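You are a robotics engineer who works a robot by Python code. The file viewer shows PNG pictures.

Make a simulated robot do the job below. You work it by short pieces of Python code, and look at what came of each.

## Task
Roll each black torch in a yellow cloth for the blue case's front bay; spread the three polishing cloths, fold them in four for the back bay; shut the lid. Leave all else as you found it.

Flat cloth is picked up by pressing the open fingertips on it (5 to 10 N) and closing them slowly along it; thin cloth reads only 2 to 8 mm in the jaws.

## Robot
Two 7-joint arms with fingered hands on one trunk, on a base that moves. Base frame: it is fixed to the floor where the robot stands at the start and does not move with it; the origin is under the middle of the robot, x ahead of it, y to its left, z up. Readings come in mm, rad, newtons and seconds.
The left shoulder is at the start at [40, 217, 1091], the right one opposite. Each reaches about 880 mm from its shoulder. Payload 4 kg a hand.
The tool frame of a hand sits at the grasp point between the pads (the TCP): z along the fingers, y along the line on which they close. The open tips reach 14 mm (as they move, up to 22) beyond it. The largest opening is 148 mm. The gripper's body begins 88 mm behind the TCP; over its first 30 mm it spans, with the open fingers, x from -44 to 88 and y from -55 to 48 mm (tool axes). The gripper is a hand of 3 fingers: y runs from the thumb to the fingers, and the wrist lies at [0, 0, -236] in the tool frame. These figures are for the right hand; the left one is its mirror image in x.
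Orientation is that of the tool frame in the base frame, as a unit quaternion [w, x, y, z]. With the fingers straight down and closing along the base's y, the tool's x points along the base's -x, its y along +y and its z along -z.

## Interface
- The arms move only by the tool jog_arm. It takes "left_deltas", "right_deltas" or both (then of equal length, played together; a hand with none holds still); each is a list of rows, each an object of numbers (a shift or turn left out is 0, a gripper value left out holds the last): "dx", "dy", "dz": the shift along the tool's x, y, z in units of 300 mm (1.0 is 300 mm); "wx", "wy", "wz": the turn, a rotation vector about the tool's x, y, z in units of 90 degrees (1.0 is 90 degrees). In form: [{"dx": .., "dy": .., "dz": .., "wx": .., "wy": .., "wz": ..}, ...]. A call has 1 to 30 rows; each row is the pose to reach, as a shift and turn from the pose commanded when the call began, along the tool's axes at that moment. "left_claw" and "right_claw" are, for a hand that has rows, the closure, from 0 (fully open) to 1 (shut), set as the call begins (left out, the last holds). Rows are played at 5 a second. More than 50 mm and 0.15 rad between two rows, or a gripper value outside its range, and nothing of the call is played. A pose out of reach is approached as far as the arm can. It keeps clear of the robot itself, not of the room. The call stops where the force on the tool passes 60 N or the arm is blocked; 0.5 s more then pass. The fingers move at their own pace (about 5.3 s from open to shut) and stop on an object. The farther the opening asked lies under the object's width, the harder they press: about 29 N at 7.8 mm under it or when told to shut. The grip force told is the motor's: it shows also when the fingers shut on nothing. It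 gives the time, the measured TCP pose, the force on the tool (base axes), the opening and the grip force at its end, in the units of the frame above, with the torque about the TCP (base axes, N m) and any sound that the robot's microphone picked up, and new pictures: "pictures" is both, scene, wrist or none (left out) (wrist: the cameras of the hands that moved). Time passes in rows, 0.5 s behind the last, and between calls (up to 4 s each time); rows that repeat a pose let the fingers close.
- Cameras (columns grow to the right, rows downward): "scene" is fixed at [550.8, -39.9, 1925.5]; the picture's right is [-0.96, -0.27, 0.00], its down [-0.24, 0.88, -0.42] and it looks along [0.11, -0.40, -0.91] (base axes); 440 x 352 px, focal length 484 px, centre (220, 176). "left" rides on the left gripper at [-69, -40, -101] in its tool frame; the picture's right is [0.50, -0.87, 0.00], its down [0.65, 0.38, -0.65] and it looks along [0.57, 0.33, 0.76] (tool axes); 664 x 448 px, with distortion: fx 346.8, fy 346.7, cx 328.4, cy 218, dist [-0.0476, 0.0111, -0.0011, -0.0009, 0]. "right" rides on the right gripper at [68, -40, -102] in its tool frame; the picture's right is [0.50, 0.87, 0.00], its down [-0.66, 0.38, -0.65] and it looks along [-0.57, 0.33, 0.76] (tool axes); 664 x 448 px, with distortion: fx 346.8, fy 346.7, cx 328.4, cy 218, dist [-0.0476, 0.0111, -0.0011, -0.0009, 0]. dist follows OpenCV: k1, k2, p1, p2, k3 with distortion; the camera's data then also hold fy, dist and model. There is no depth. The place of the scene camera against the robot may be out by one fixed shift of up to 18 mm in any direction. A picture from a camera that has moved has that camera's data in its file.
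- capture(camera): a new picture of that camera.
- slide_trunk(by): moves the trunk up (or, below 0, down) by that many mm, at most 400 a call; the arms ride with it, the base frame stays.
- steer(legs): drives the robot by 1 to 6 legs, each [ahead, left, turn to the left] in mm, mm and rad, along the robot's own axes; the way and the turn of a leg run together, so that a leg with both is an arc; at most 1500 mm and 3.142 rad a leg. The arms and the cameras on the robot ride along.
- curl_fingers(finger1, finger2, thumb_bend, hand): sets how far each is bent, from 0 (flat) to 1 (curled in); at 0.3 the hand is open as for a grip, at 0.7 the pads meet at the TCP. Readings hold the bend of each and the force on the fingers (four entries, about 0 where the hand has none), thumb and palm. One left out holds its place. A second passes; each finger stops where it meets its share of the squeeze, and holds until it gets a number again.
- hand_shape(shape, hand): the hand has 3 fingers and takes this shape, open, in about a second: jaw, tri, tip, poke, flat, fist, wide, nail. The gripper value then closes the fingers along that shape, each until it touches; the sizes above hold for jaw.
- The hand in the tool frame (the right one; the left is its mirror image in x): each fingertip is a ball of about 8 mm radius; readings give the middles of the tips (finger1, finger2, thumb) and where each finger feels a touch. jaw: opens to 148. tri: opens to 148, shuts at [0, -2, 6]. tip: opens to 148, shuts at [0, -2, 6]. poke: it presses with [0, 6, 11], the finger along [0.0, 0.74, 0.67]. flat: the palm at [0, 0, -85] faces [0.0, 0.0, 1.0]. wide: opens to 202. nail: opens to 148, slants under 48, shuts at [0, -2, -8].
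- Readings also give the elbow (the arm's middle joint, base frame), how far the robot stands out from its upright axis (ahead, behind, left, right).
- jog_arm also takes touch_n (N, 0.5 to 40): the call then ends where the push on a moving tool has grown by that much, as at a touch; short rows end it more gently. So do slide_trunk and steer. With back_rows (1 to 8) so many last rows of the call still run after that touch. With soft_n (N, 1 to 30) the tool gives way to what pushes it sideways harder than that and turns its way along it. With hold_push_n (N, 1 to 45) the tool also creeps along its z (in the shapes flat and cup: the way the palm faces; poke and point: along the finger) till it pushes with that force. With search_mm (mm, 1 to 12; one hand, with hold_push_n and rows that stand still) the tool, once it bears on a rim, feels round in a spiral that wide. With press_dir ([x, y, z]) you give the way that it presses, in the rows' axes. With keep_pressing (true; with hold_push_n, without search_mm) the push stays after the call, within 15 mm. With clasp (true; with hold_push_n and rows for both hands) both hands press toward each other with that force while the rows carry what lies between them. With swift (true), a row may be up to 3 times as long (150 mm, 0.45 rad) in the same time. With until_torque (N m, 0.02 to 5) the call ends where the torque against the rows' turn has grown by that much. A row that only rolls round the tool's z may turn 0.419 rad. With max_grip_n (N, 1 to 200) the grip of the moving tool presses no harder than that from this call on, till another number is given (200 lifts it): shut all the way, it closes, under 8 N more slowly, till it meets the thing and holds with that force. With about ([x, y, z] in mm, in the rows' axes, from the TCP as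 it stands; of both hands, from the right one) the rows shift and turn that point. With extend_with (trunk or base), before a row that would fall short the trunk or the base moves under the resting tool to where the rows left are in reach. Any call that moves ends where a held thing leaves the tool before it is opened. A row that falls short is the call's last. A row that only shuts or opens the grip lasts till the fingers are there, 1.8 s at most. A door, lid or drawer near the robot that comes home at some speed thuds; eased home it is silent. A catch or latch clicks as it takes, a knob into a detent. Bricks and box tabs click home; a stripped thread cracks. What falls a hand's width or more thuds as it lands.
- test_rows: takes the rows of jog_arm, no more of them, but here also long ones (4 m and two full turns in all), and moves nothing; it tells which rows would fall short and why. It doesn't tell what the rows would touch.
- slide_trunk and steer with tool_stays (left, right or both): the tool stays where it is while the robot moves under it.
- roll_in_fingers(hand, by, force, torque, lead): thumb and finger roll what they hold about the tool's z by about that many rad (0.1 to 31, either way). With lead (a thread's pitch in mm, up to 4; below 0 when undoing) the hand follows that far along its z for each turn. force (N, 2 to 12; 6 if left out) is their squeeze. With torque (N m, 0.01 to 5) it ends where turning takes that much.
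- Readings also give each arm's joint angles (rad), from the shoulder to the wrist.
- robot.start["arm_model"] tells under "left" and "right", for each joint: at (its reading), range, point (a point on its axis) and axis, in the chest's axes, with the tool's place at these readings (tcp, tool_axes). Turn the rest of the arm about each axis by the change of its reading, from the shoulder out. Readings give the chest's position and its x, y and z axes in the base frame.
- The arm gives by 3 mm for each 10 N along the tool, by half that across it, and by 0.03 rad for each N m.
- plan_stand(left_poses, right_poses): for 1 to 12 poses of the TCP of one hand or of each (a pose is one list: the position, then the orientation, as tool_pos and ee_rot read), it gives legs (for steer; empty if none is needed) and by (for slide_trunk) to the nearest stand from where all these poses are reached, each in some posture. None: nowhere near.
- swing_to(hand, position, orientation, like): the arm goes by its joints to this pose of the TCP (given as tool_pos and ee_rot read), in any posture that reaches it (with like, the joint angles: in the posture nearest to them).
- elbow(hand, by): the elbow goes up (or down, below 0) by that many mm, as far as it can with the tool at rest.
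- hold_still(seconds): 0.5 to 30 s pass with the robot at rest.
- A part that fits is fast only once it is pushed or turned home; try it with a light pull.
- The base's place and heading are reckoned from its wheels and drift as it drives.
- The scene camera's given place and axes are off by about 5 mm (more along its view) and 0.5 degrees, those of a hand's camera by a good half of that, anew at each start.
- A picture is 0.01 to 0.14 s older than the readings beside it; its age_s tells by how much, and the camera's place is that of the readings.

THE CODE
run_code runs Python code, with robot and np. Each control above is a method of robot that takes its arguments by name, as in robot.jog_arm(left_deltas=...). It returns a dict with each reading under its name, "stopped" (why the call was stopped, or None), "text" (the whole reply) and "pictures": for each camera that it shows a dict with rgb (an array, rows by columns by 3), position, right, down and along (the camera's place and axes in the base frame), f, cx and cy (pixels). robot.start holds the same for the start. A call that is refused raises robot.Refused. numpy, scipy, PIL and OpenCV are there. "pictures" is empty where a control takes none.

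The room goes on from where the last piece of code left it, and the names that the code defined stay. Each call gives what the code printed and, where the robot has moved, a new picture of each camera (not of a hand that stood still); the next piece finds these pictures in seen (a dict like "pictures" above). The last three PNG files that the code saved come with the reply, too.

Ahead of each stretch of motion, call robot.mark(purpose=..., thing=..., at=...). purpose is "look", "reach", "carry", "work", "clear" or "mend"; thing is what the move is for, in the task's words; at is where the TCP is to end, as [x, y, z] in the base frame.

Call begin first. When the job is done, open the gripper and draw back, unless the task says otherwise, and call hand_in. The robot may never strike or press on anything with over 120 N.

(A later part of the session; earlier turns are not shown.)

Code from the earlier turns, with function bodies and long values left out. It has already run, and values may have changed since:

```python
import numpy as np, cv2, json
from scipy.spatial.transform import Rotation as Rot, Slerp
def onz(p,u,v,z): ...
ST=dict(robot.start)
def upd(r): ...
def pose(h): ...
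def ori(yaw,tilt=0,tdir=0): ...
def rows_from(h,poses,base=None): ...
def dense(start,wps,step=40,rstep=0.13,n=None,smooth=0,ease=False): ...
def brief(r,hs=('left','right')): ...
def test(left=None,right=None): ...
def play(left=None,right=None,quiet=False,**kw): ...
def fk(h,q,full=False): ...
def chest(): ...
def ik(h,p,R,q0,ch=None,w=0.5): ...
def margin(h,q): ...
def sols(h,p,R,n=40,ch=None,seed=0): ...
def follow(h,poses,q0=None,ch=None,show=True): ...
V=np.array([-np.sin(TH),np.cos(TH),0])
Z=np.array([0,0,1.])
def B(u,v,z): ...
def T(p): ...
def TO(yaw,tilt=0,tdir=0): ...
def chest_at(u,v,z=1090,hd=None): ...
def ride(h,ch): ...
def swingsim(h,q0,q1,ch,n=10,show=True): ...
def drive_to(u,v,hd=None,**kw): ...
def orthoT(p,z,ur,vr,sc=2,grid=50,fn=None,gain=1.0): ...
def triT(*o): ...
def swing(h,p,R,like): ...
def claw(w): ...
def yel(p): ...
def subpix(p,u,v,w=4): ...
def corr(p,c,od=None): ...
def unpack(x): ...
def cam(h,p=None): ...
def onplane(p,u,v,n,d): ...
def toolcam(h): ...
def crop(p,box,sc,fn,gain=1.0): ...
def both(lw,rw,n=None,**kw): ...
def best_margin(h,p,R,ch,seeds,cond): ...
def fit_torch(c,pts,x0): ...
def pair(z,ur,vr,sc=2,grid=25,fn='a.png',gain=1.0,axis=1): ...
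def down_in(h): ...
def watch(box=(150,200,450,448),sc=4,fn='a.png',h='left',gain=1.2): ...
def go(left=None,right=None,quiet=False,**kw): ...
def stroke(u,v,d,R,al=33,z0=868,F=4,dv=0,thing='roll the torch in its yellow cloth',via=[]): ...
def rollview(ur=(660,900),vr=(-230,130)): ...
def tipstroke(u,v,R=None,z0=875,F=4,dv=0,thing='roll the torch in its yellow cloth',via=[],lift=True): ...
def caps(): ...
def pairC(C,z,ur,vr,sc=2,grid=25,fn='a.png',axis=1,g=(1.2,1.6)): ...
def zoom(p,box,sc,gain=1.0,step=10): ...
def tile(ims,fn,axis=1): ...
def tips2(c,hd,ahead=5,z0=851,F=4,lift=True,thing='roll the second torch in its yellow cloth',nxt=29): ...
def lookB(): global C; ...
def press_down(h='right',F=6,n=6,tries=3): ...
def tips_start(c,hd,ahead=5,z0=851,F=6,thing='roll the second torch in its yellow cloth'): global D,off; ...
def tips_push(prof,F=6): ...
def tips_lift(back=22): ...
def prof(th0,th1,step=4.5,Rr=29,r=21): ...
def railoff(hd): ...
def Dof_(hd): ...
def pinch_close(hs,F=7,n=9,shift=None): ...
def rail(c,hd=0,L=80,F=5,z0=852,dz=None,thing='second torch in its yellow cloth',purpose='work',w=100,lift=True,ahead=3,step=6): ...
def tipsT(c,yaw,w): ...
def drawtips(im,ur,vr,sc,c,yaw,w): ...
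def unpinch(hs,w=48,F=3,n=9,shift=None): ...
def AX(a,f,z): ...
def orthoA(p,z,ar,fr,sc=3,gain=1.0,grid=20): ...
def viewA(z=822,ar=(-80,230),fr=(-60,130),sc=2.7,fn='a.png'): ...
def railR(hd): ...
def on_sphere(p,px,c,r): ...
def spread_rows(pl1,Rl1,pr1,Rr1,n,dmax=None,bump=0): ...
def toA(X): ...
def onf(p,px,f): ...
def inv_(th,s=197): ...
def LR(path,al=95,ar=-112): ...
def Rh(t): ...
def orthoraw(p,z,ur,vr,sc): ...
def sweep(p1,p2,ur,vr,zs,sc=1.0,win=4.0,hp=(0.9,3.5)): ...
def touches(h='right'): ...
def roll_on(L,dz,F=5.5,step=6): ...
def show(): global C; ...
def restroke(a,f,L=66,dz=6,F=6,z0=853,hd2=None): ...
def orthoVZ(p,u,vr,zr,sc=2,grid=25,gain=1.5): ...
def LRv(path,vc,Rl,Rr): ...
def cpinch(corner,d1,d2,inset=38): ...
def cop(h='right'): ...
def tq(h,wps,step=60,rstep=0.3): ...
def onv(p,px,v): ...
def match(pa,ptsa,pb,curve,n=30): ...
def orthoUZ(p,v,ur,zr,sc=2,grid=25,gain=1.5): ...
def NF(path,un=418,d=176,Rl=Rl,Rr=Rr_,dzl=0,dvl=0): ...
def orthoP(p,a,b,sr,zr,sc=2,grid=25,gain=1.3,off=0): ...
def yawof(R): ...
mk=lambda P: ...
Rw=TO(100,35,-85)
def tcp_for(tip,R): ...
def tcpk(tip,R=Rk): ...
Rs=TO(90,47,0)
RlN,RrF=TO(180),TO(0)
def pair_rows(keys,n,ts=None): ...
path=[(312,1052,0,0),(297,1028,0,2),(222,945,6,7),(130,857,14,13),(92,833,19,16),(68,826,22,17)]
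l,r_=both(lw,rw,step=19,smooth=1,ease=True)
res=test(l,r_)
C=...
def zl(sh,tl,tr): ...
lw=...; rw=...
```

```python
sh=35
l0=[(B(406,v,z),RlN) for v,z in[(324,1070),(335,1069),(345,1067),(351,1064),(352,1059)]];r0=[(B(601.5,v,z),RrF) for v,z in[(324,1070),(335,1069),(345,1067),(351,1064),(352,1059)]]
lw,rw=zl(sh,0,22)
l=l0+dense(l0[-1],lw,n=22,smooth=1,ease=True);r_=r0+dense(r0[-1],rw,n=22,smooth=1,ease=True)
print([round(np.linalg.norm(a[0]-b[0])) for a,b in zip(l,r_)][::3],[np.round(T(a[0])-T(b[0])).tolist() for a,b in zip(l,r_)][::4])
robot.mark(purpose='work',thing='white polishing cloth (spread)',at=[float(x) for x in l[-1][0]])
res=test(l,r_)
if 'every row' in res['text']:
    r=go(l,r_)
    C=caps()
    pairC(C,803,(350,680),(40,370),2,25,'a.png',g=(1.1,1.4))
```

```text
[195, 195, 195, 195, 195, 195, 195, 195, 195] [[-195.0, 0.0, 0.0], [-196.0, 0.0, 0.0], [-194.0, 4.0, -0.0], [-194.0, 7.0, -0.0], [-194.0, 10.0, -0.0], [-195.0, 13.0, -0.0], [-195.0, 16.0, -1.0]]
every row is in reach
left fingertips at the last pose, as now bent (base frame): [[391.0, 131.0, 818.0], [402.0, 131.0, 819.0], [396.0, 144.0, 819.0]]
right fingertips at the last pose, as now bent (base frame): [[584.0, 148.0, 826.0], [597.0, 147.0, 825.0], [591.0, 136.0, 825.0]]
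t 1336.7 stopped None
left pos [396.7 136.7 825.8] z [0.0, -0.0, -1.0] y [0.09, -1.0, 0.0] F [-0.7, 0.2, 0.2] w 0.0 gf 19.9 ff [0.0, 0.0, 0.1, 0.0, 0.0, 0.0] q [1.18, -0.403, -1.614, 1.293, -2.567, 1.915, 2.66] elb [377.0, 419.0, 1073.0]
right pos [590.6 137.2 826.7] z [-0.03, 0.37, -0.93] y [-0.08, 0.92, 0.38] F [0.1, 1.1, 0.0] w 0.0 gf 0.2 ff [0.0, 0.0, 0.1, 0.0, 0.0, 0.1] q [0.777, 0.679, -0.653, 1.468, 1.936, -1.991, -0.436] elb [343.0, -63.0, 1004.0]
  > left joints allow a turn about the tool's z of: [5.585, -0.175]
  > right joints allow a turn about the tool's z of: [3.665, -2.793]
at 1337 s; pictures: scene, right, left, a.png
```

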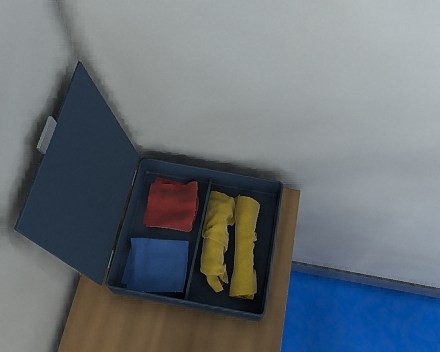

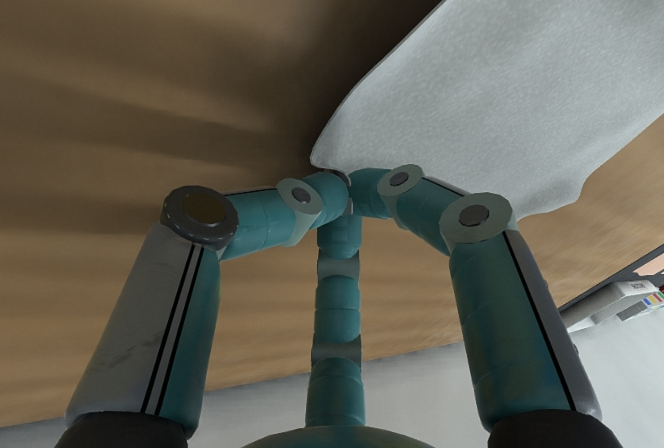

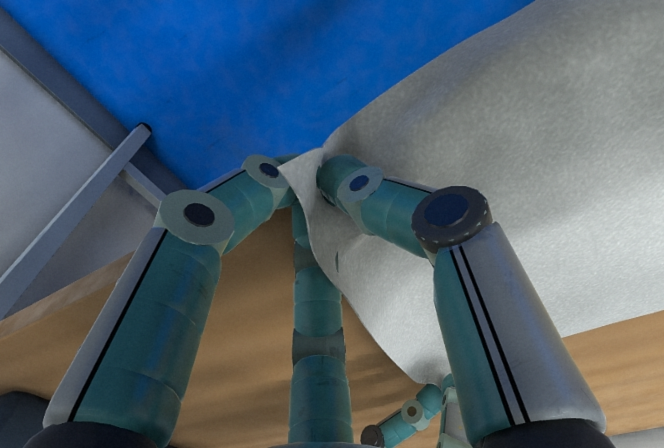

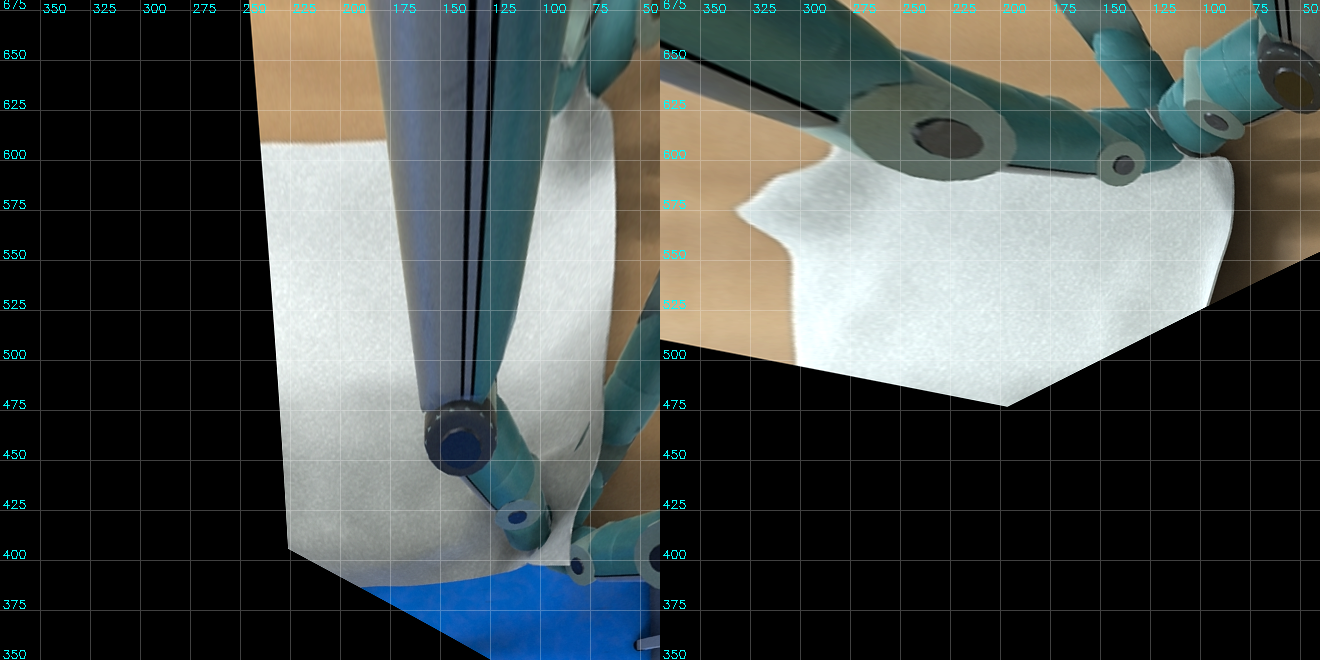

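```python
pL=[(406,137,852,6),(406,192,873,17),(406,241,871,28),(406,261,855,35),(406,273,836,38)]
pR=[(600,124,856,-10),(599,195,880,8),(598,257,874,20),(597,286,851,27),(596.5,302,827,30)]
lw=[(B(u,v,z),TO(180,t,-90)) for u,v,z,t in pL];rw=[(B(u,v,z),TO(0,abs(t),-90 if t>0 else 90)) for u,v,z,t in pR]
def seg(start,w,ns):
    out=[];s=start
    for x,n in zip(w,ns): out+=dense(s,[x],n=n);s=x
    P=np.array([o[0] for o in out]);F=np.vstack([start[0],P]);P[:-1]=.25*F[:-2]+.5*F[1:-1]+.25*F[2:]
    return [(P[i],out[i][1]) for i in range(len(out))]
l=seg(pose('left'),lw,[3,4,4,3,3]);r_=seg(pose('right'),rw,[3,4,4,3,3])
print([round(np.linalg.norm(a[0]-b[0])) for a,b in zip(l,r_)])
robot.mark(purpose='work',thing='white polishing cloth (first fold)',at=[float(x) for x in l[-1][0]])
res=test(l,r_)
if 'every row' in res['text']:
    r=go(l,r_)
    C=caps()
    pairC(C,806,(350,680),(100,400),2.1,25,'a.png',g=(1.1,1.4))
```

```text
[194, 194, 194, 194, 194, 193, 193, 193, 193, 193, 193, 193, 193, 193, 193, 193, 193]
every row is in reach
left fingertips at the last pose, as now bent (base frame): [[376.0, 297.0, 834.0], [387.0, 298.0, 836.0], [382.0, 308.0, 827.0]]
right fingertips at the last pose, as now bent (base frame): [[563.0, 358.0, 818.0], [576.0, 357.0, 819.0], [570.0, 350.0, 827.0]]
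t 1341.4 stopped None
left pos [381.7 306.6 836.9] z [0.06, -0.61, -0.79] y [0.07, -0.79, 0.61] F [-0.9, -1.1, 0.0] w 0.0 gf 20.1 ff [0.0, 0.0, 0.1, 0.0, 0.0, 0.1] q [0.799, 0.445, -1.29, 2.159, -2.583, 1.408, 2.684] elb [303.0, 716.0, 966.0]
right pos [569.8 352.3 826.8] z [0.04, -0.5, -0.87] y [-0.07, 0.86, -0.5] F [1.1, -1.3, 0.7] w 0.0 gf 0.0 ff [0.0, 0.1, 0.0, 0.0, 0.0, 0.0] q [1.25, -0.08, -1.588, 1.045, 2.002, -2.436, 0.503] elb [438.0, 220.0, 1084.0]
  > left joints allow a turn about the tool's z of: [6.283, -0.698]
  > right joints allow a turn about the tool's z of: [2.967, -3.665]
at 1341 s; pictures: scene, right, left, a.png
```

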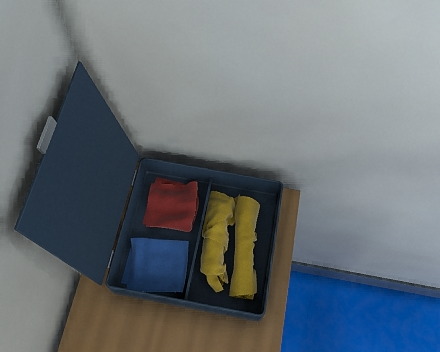

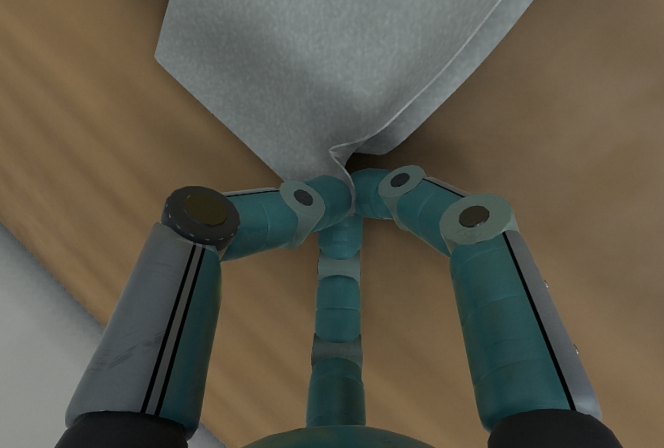

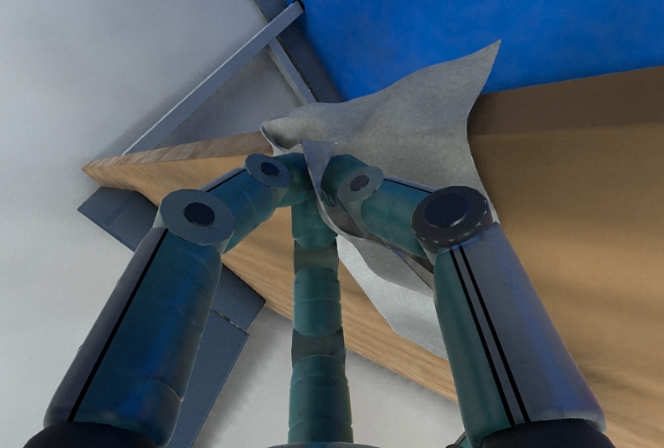

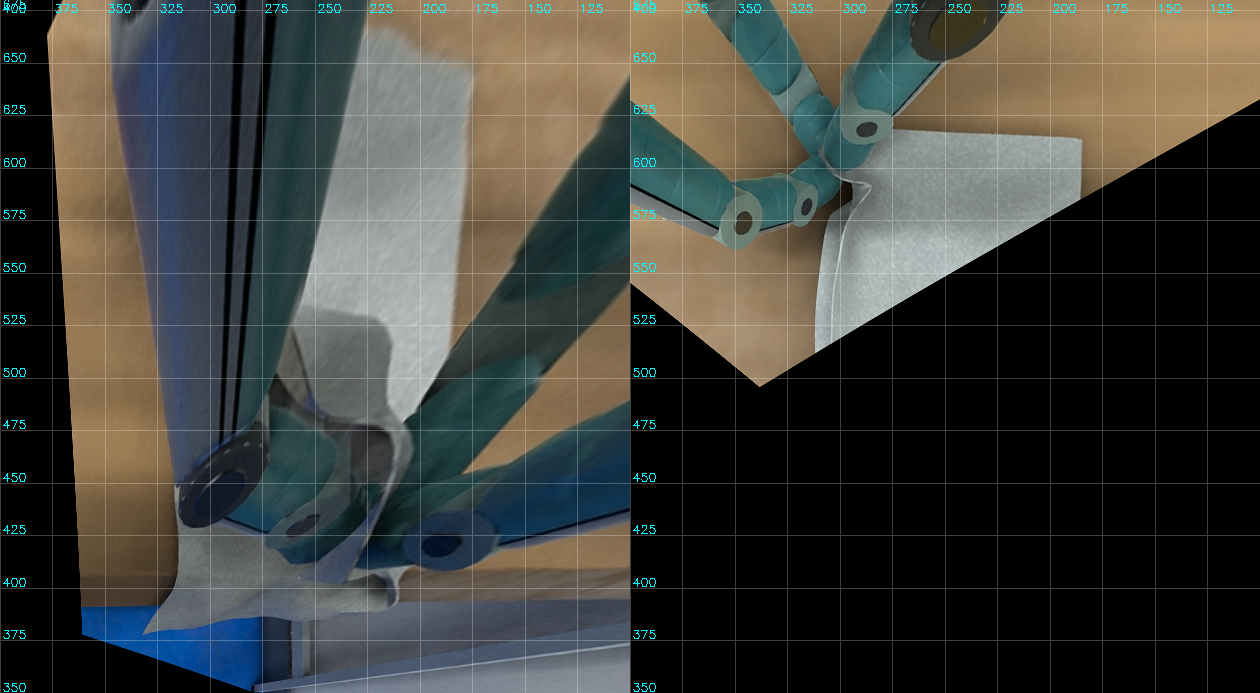

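```python
(plf,Rlf),(pr,Rr)=pose('left'),pose('right')
stl=[(1,0),(2,1),(4,2),(9,2),(18,2),(28,4),(38,10),(48,24),(56,44),(62,66),(65,80)]
str_=[(3,0),(6,0),(7,1),(9,3),(13,7),(18,14),(22,26),(24,42),(22,60),(18,76),(15,86)]
sr=Slerp([0,1],Rot.concatenate([Rr,TO(20,16,-90)]));sl=Slerp([0,1],Rot.concatenate([Rlf,TO(165,30,-90)]))
l=[(plf+V*a+Z*b,sl(max(0,b-4)/76)) for a,b in stl];r_=[(pr+V*a+Z*b,sr(max(0,b-3)/83)) for a,b in str_]
robot.mark(purpose='clear',thing='white polishing cloth (first fold)',at=[float(x) for x in l[-1][0]])
res=test(l,r_)
if 'every row' in res['text']:
    r=go(l,r_,left_claw=claw(28),right_claw=claw(28),max_grip_n=200)
    C=caps()
    pairC(C,806,(350,680),(100,400),2.1,25,'a.png',g=(1.1,1.4))
```

```text
every row is in reach
left fingertips at the last pose, as now bent (base frame): [[369.0, 365.0, 912.0], [379.0, 363.0, 915.0], [378.0, 374.0, 908.0]]
right fingertips at the last pose, as now bent (base frame): [[559.0, 372.0, 905.0], [572.0, 375.0, 906.0], [569.0, 367.0, 913.0]]
t 1344.2 stopped None
left pos [376.  372.  917.4] z [0.04, -0.5, -0.87] y [-0.19, -0.85, 0.48] F [-1.2, -0.7, -0.5] w 28.1 gf 0.1 ff [0.0, 0.0, 0.0, 0.0, 0.0, 0.0] q [1.082, 0.562, -1.286, 2.342, -2.396, 1.595, 2.508] elb [339.0, 758.0, 1054.0]
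right pos [568.7 367.  914. ] z [0.02, -0.27, -0.96] y [-0.42, 0.87, -0.26] F [0.7, -0.5, -0.1] w 28.9 gf 0.0 ff [0.0, 0.0, 0.1, 0.0, 0.0, 0.0] q [1.368, 0.063, -1.421, 1.314, 2.189, -2.454, 0.23] elb [459.0, 169.0, 1129.0]
  > left joints allow a turn about the tool's z of: [6.283, -1.047]
  > right joints allow a turn about the tool's z of: [3.491, -3.491]
at 1344 s; pictures: scene, right, left, a.png
```

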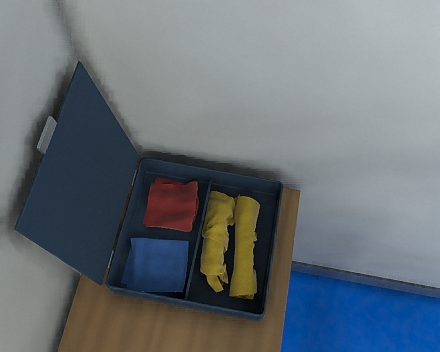

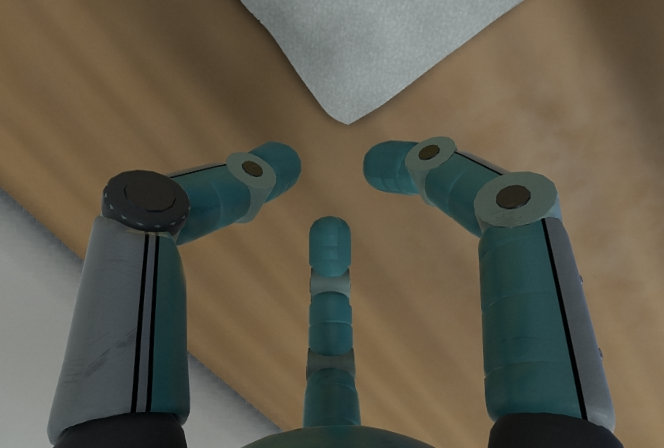

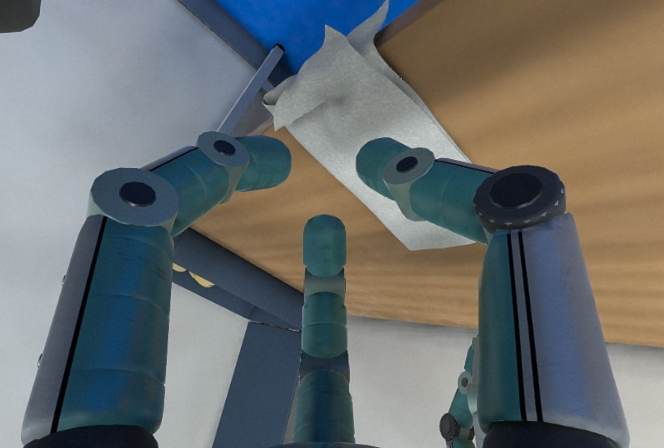

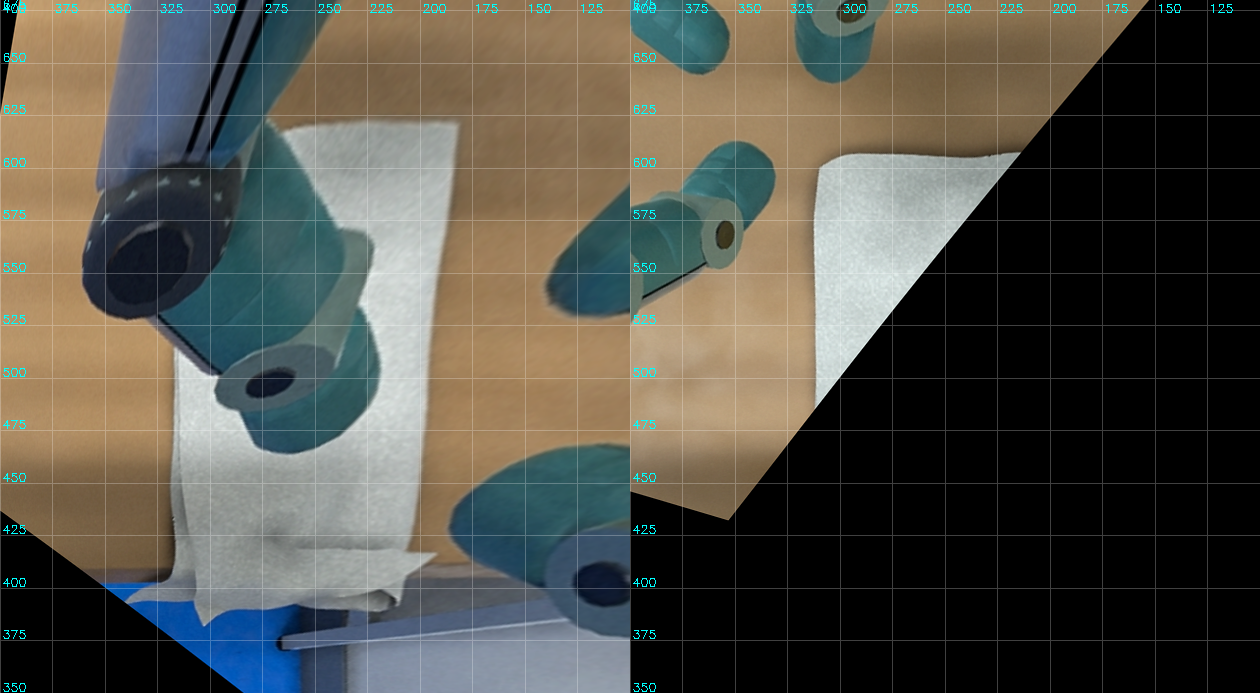

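```python
tile([zoom(C['left'],(245,0,425,160),5,1.3,10)],'a.png')
```

```text
at 1344 s; pictures: a.png
```

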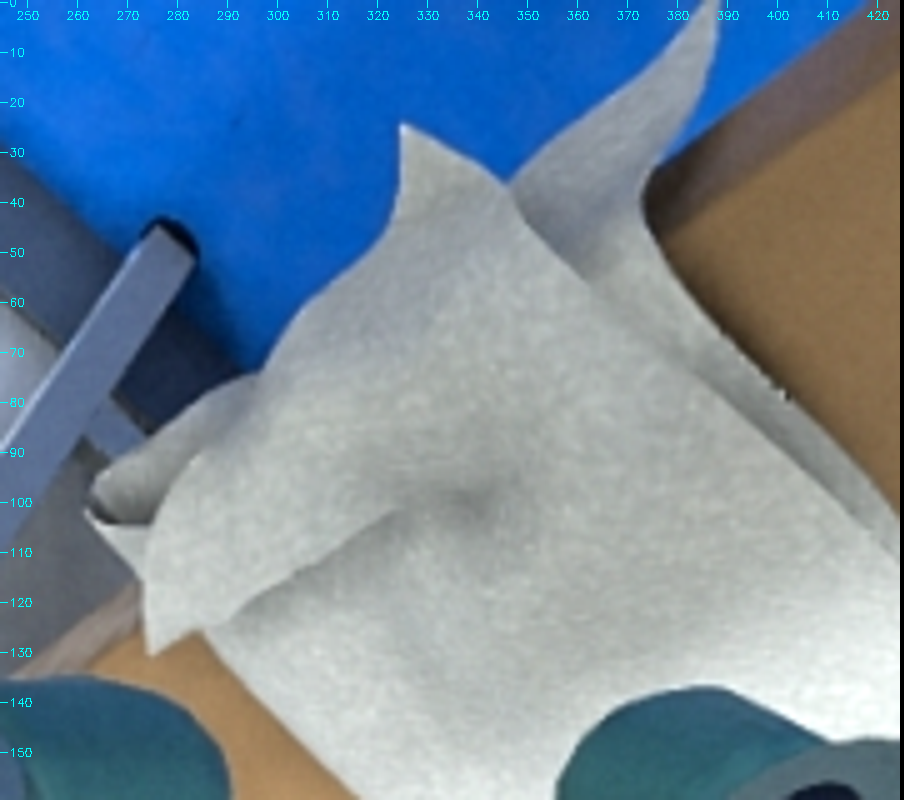

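```python
lw=[(B(440,410,935),TO(140,32,-88)),(B(515,442,948),Rw)]
rw=[(B(570,262,912),TO(40,6,-60)),(B(500,232,900),TO(65,10,-10)),(B(448,234,890),TO(80,18,0))]
l,r_=both(lw,rw,step=22,rstep=.11,smooth=1,ease=True)
robot.mark(purpose='reach',thing='white polishing cloth, near end (second fold)',at=[float(x) for x in B(396,252,817)])
res=test(l,r_)
if 'every row' in res['text']:
    r=go(l,r_,left_claw=claw(100),quiet=True)
    r=drive_to(-15,357)
    C=caps()
    pairC(C,806,(340,670),(110,410),2.1,25,'a.png',g=(1.1,1.4))
    tile([zoom(C['left'],(255,50,400,180),5,1.2,10),zoom(C['right'],(200,0,420,190),3,1.5,20)],'b.png')
    print(T(pose('left')[0]),T(pose('right')[0]))
```

```text
every row is in reach
left fingertips at the last pose, as now bent (base frame): [[462.0, 493.0, 932.0], [470.0, 463.0, 954.0], [498.0, 486.0, 942.0]]
right fingertips at the last pose, as now bent (base frame): [[416.0, 253.0, 879.0], [419.0, 292.0, 881.0], [449.0, 269.0, 890.0]]
t 1349.3 stopped None
left pos [388.6 493.8 947. ] z [0.1, -0.57, -0.82] y [-0.97, -0.24, 0.05] F [-1.3, -1.0, 0.3] w 98.3 gf 0.0 ff [0.1, 0.0, 0.0, 0.1, 0.0, 0.0] q [1.244, 0.869, -1.321, 2.049, -1.897, 1.278, 0.918] elb [199.0, 854.0, 1123.0]
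right pos [338.5 281.4 888.9] z [0.31, 0.02, -0.95] y [-0.95, 0.1, -0.31] F [-0.3, -0.7, -0.7] w 28.9 gf 0.1 ff [0.0, 0.0, 0.0, 0.0, 0.0, 0.0] q [1.086, 0.527, -1.37, 2.426, 1.868, -2.454, -0.298] elb [320.0, 10.0, 1050.0]
robot [-46.5, 355.2, 0.083] [-16.2 357.9   0. ] [-40.4, 355.6, 1197.5]
[429.1 459.  947. ] [361.2 251.6 888.9]
at 1349 s; pictures: scene, right, left, a.png, b.png
```

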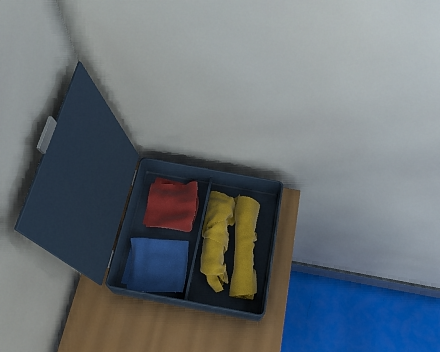

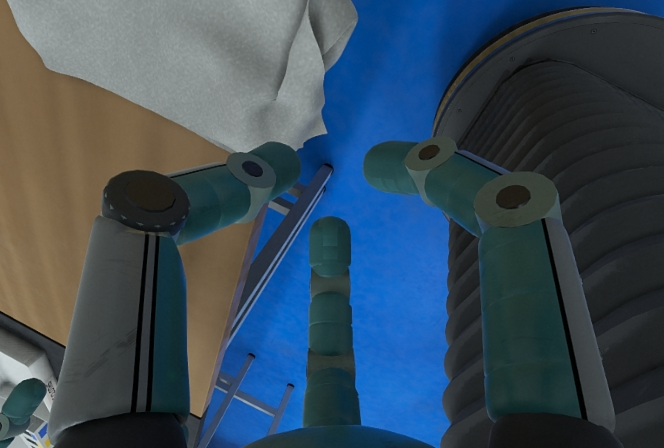

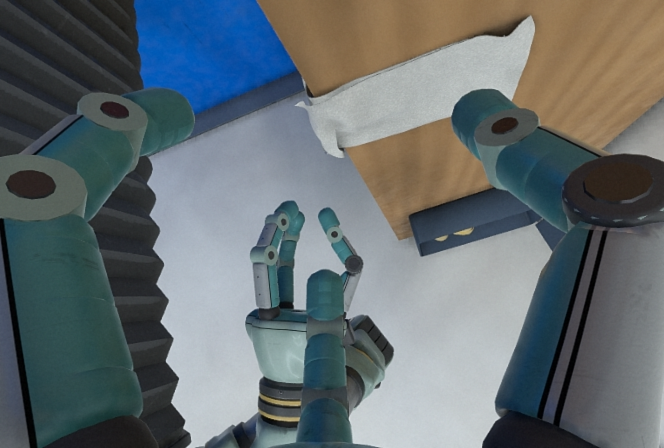

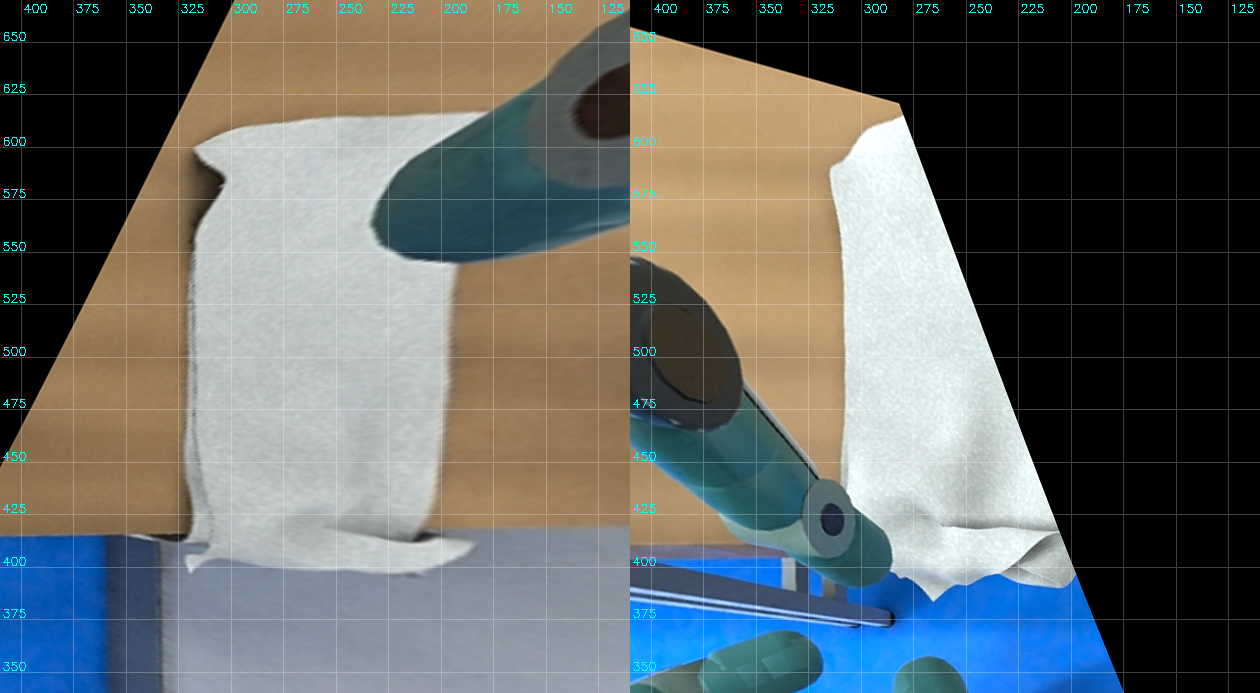

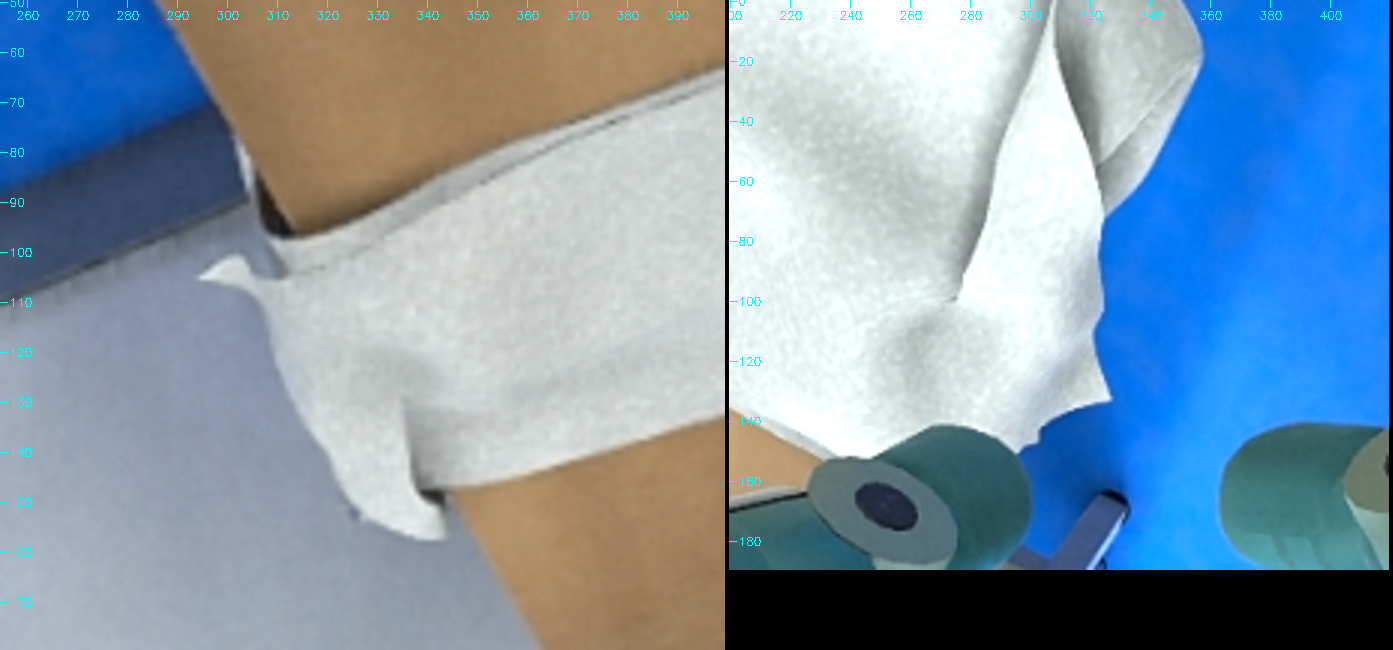

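```python
for nm,a,b in[('top corner',(294,105),(326,133)),('pleat tip',(343,157),(306,8)),('pleat root',(335,130),(275,101)),('crease corner',(326,153),(357,20))]:
    X,e=triT((C['left'],*a),(C['right'],*b));print(nm,np.round(X).tolist(),e)
print('hem');match(C['right'],[(321,112),(324,97),(324,72),(316,42)],C['left'],[(294,105),(305,108),(309,120),(315,135),(320,142),(326,152),(335,156),(343,157)])
print('bottom hem');match(C['right'],[(326,71),(340,55),(350,35)],C['left'],[(305,108),(309,120),(315,135),(320,142),(326,153)])
print([np.round(T(onz(C['right'],*px,800))).tolist() for px in[(255,215),(240,270),(225,335)]])
tile([orthoUZ(C['left'],315,(350,640),(740,860),4,10,1.25)],'a.png')
```

```text
top corner [389.0, 280.0, 777.0] [0.0, 0.0]
pleat tip [414.0, 208.0, 816.0] [0.1, 0.1]
pleat root [419.0, 261.0, 809.0] [0.4, 0.4]
crease corner [393.0, 205.0, 802.0] [2.1, 2.1]
hem
(321, 112) [306.0, 110.0] [397.0, 267.0, 779.0] [0.0, 0.0]
(324, 97) [312.0, 127.0] [395.0, 252.0, 792.0] [0.0, 0.0]
(324, 72) [321.0, 144.0] [398.0, 235.0, 806.0] [0.0, 0.0]
(316, 42) [333.0, 155.0] [404.0, 220.0, 815.0] [0.0, 0.0]
bottom hem
(326, 71) [321.0, 143.0] [397.0, 234.0, 804.0] [0.0, 0.0]
(340, 55) [319.0, 140.0] [394.0, 226.0, 795.0] [0.0, 0.0]
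(350, 35) [320.0, 142.0] [394.0, 215.0, 792.0] [0.0, 0.0]
[[413.0, 357.0, 800.0], [413.0, 424.0, 800.0], [408.0, 536.0, 800.0]]
at 1349 s; pictures: a.png
```

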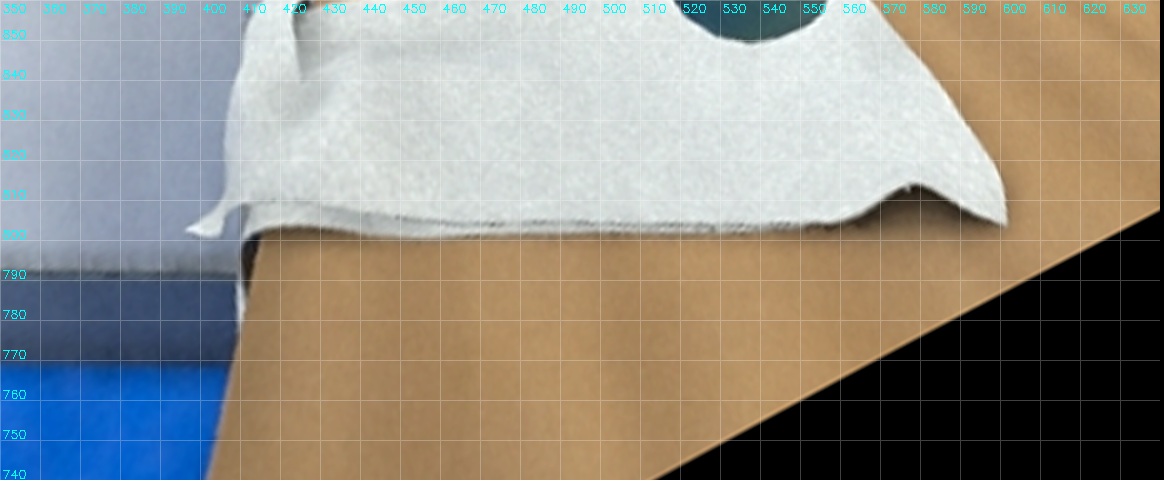

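```python
r=upd(robot.curl_fingers(finger1=.68,finger2=.68,thumb_bend=.25,hand='right'))
wps=[(B(358,244,845),TO(88,30,0)),(B(358,238,795),Rs),(B(366,236,770),Rs),(B(388,236,766),Rs),(B(400,236,772),Rs)]
rows=dense(pose('right'),wps,step=16,rstep=.11,smooth=1,ease=True)
rows+=dense(rows[-1],[(B(400,237,792),Rs),(B(399,243,806),Rs),(B(398,252,815),Rs)],step=8)
print(len(rows),ST['right_bend'])
if 'every row' in test(right=rows)['text']:
    r=go(right=rows)
C=caps()
tile([zoom(C['left'],(255,70,400,190),5,1.2,10),zoom(C['right'],(200,40,480,320),2.15,1.5,20)],'a.png')
```

```text
19 [0.68, 0.68, 0.33]
every row is in reach
right fingertips at the last pose, as now bent (base frame): [[376.0, 274.0, 806.0], [375.0, 296.0, 806.0], [434.0, 290.0, 871.0]]
t 1354.9 stopped None
right pos [375.5 284.9 814.7] z [0.73, 0.06, -0.68] y [-0.68, -0.06, -0.73] F [-0.2, -0.5, -1.6] w 84.0 gf 0.0 ff [0.1, 0.1, 0.0, 0.0, 0.0, 0.1] q [0.81, 0.555, -1.663, 2.34, 0.74, -2.238, -0.703] elb [260.0, -4.0, 971.0]
  > right joints allow a turn about the tool's z of: [3.316, -3.142]
at 1355 s; pictures: scene, right, a.png
```

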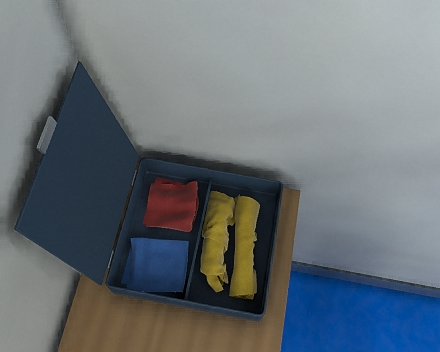

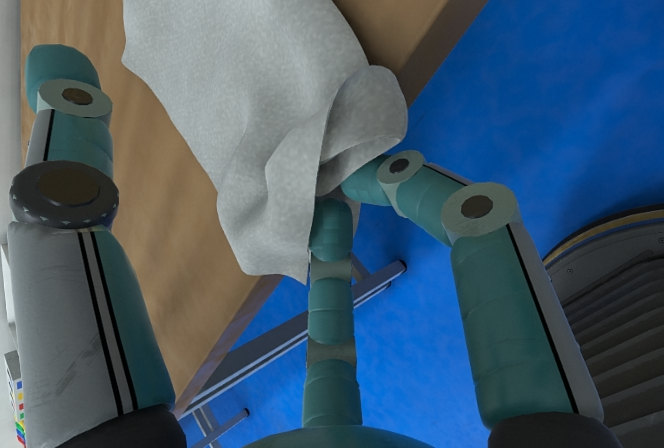

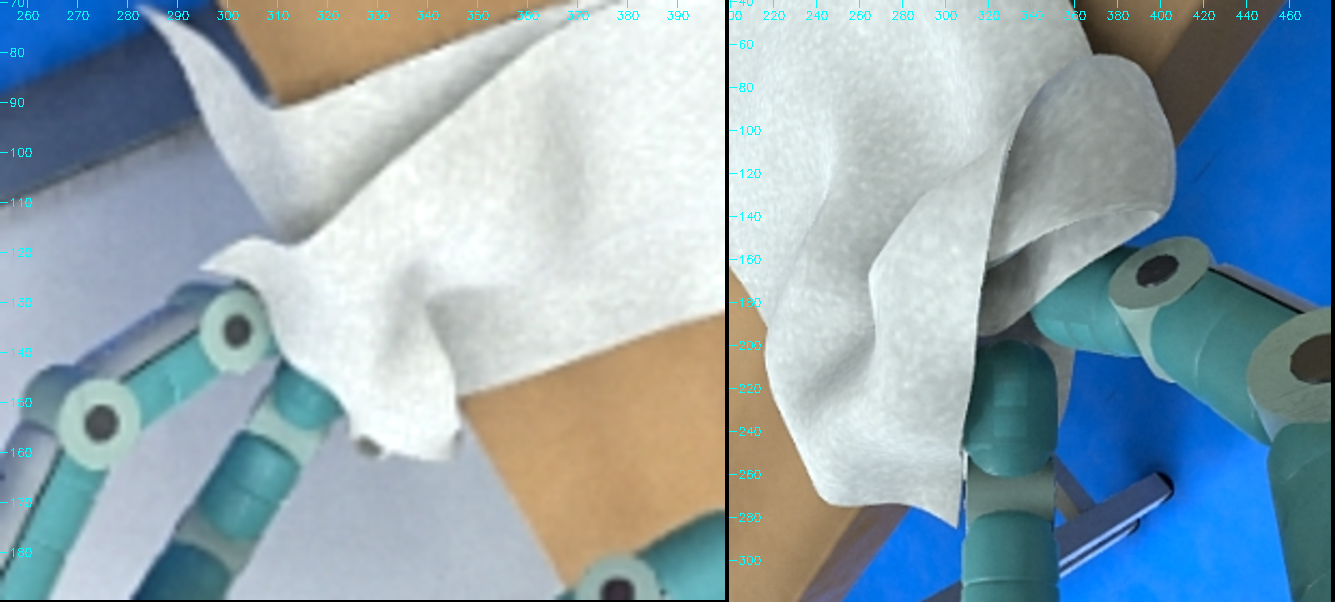

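```python
for nm,a,b in[('top corner',(295,123),(305,284)),('bottom corner',(283,71),(355,250)),('pleat tip',(344,161),(372,65)),('crease corner',(327,160),(404,135))]:
    X,e=triT((C['left'],*a),(C['right'],*b));print(nm,np.round(X).tolist(),e)
print('top near hem');match(C['right'],[(310,240),(316,190),(322,140),(332,98),(350,75)],C['left'],[(295,123),(305,126),(311,139),(322,150),(326,158),(335,161),(344,161)])
print('top left hem');match(C['right'],[(275,273),(245,272),(228,240),(217,205),(205,170),(180,125)],C['left'],[(295,123),(303,117),(314,118),(330,104),(350,86),(370,70),(400,58)])
p,R=pose('right');print([np.round(T(p+R.apply(x))).tolist() for x in ST['right_fingertips']])
pairC(C,808,(360,620),(170,360),2.8,10,'a.png',g=(1.05,1.35))
```

```text
top corner [387.0, 296.0, 808.0] [0.4, 0.4]
bottom corner [393.0, 303.0, 754.0] [2.2, 2.2]
pleat tip [412.0, 204.0, 820.0] [0.4, 0.4]
crease corner [393.0, 214.0, 815.0] [1.8, 1.8]
top near hem
(310, 240) [312.0, 140.0] [394.0, 270.0, 817.0] [0.0, 0.0]
(316, 190) [326.0, 157.0] [399.0, 244.0, 828.0] [0.0, 0.0]
(322, 140) [336.0, 161.0] [407.0, 229.0, 829.0] [0.0, 0.0]
(332, 98) [344.0, 161.0] [413.0, 218.0, 826.0] [0.0, 0.0]
(350, 75) [344.0, 161.0] [413.0, 210.0, 823.0] [0.6, 0.6]
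top left hem
(275, 273) [306.0, 117.0] [400.0, 304.0, 812.0] [0.0, 0.0]
(245, 272) [315.0, 118.0] [410.0, 312.0, 820.0] [0.0, 0.0]
(228, 240) [336.0, 99.0] [432.0, 317.0, 814.0] [0.0, 0.0]
(217, 205) [360.0, 78.0] [458.0, 320.0, 805.0] [0.1, 0.1]
(205, 170) [389.0, 63.0] [484.0, 318.0, 800.0] [0.1, 0.1]
(180, 125) [400.0, 58.0] [502.0, 308.0, 801.0] [10.0, 10.0]
[[399.0, 241.0, 806.0], [398.0, 263.0, 806.0], [462.0, 252.0, 881.0]]
at 1355 s; pictures: a.png
```

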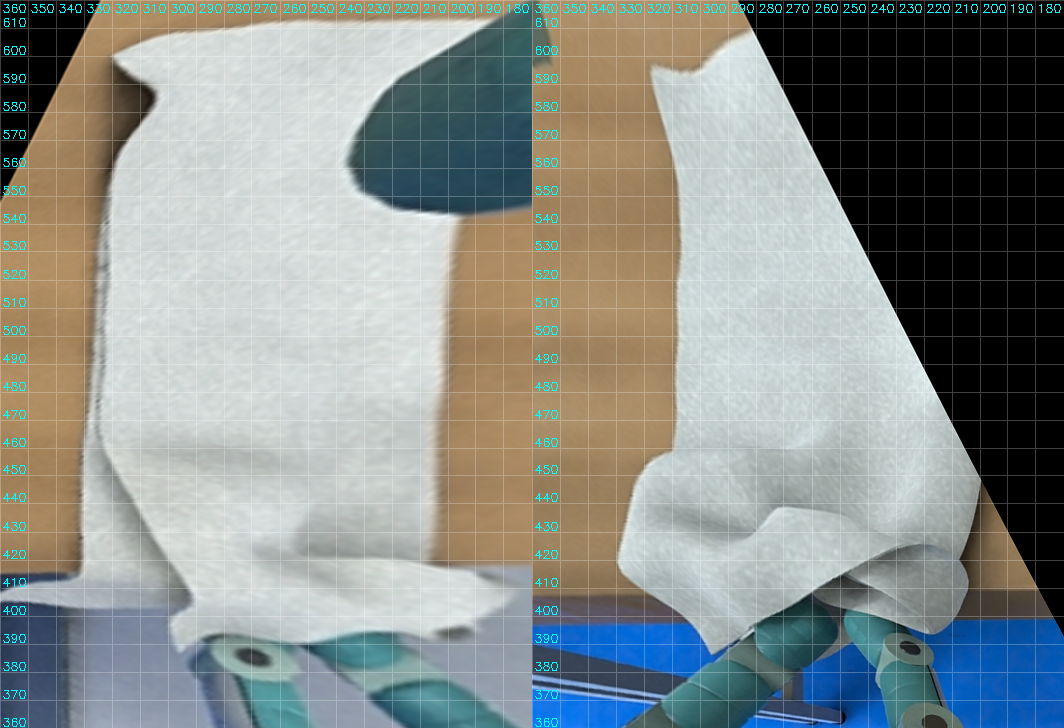

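```python
robot.mark(purpose='mend',thing='white polishing cloth, near end',at=[float(x) for x in B(355,252,800)])
rows=dense(pose('right'),[(B(382,252,812),Rs),(B(355,252,800),Rs)],step=10,ease=True)
r=go(right=rows,quiet=True)
C=caps()
tile([zoom(C['left'],(255,50,400,190),4.6,1.2,10),zoom(C['right'],(160,0,440,280),2.3,1.5,20)],'a.png')
```

```text
at 1357 s; pictures: scene, right, a.png
```

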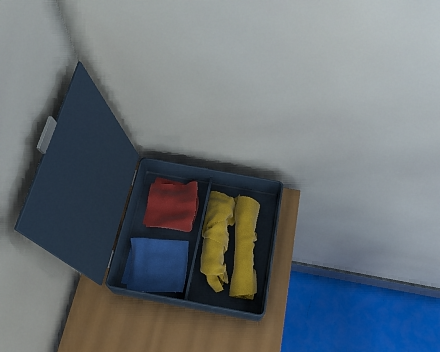

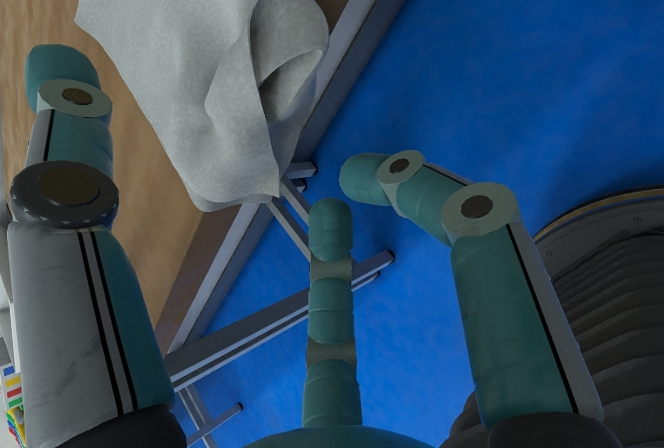

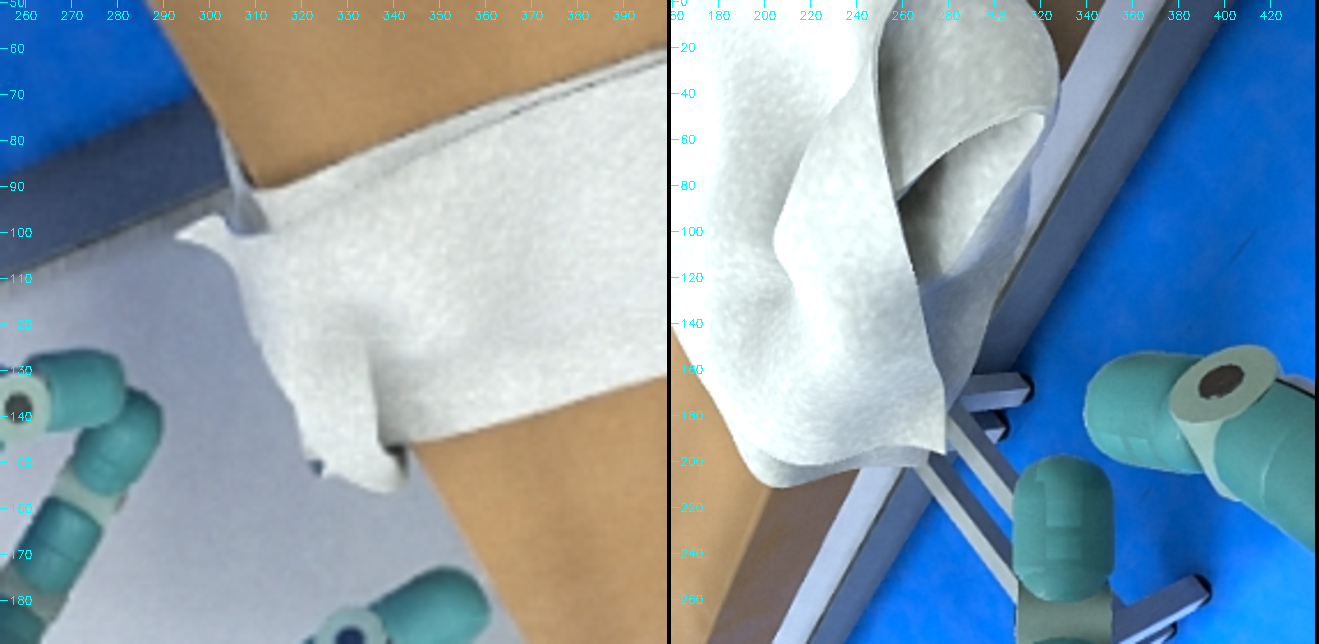

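```python
Rv=TO(90,8,180);Rlp=TO(100,32,-85)
r=upd(robot.curl_fingers(finger1=.6,finger2=.6,thumb_bend=.46,hand='right'))
print(ST['right_fingertips'])
TM=np.array([0,-55,6.])
def tcpt(tip,R=Rv): return B(*tip)-R.apply(TM)
rw=[(B(350,240,845),TO(90,32,0)),(tcpt((440,208,872)),TO(90,2,0)),(tcpt((438,208,838)),Rv)]
lw=[(B(490,360,900),Rw),(B(515,268,860),Rlp),(B(515,255,830),Rlp)]
l,r_=both(lw,rw,step=20,rstep=.1,smooth=1,ease=True)
robot.mark(purpose='mend',thing='white polishing cloth, turned-back end',at=[float(x) for x in tcpt((378,208,815))])
res=test(l,r_)
if 'every row' in res['text']:
    r=go(l,r_,left_claw=claw(30))
    r=play(left=[pose('left')]*4,hold_push_n=3.5,press_dir=down_in('left'),quiet=True)
    for h in('left','right'):
        p,R=pose(h);print(h,T(p),[np.round(T(p+R.apply(x))).tolist() for x in ST[h+'_fingertips']],ST[h+'_ft_force'])
    C=caps()
    tile([np.clip(C['left']['rgb']*1.2,0,255).astype(np.uint8),np.clip(C['right']['rgb']*1.4,0,255).astype(np.uint8)],'a.png')
```

```text
[[22.1, 13.2, 6.0], [-22.6, 14.0, 6.4], [0.0, -53.2, 6.3]]
every row is in reach
left fingertips at the last pose, as now bent (base frame): [[452.0, 329.0, 800.0], [475.0, 247.0, 852.0], [548.0, 309.0, 822.0]]
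right fingertips at the last pose, as now bent (base frame): [[354.0, 216.0, 847.0], [349.0, 262.0, 847.0], [417.0, 245.0, 838.0]]
t 1362.6 stopped None
left pos [491.5 298.5 829.9] z [0.08, -0.52, -0.85] y [-0.97, -0.24, 0.05] F [-1.2, -0.9, 0.3] w 29.1 gf 0.0 ff [0.1, 0.0, 0.1, 0.1, 0.0, 0.1] q [1.164, 0.209, -1.45, 1.36, -2.065, 1.169, 0.916] elb [305.0, 649.0, 1059.0]
right pos [366.2 240.3 851.5] z [-0.14, -0.01, -0.99] y [-0.99, -0.08, 0.14] F [0.4, 0.1, 0.5] w 54.3 gf 0.0 ff [0.0, 0.0, 0.1, 0.0, 0.1, 0.0] q [1.018, 0.6, -1.196, 1.981, 2.133, -2.292, -1.023] elb [302.0, -17.0, 1042.0]
  > left joints allow a turn about the tool's z of: [4.014, -2.618]
  > right joints allow a turn about the tool's z of: [4.363, -2.269]
left [515.2 255.6 824.5] [[502.0, 267.0, 810.0], [508.0, 234.0, 830.0], [538.0, 256.0, 818.0]] [-1.0, -0.8, 0.7]
right [385.2 208.5 851.4] [[371.0, 186.0, 847.0], [370.0, 231.0, 847.0], [436.0, 208.0, 838.0]] [0.1, 0.3, 0.4]
at 1364 s; pictures: scene, right, left, a.png
```

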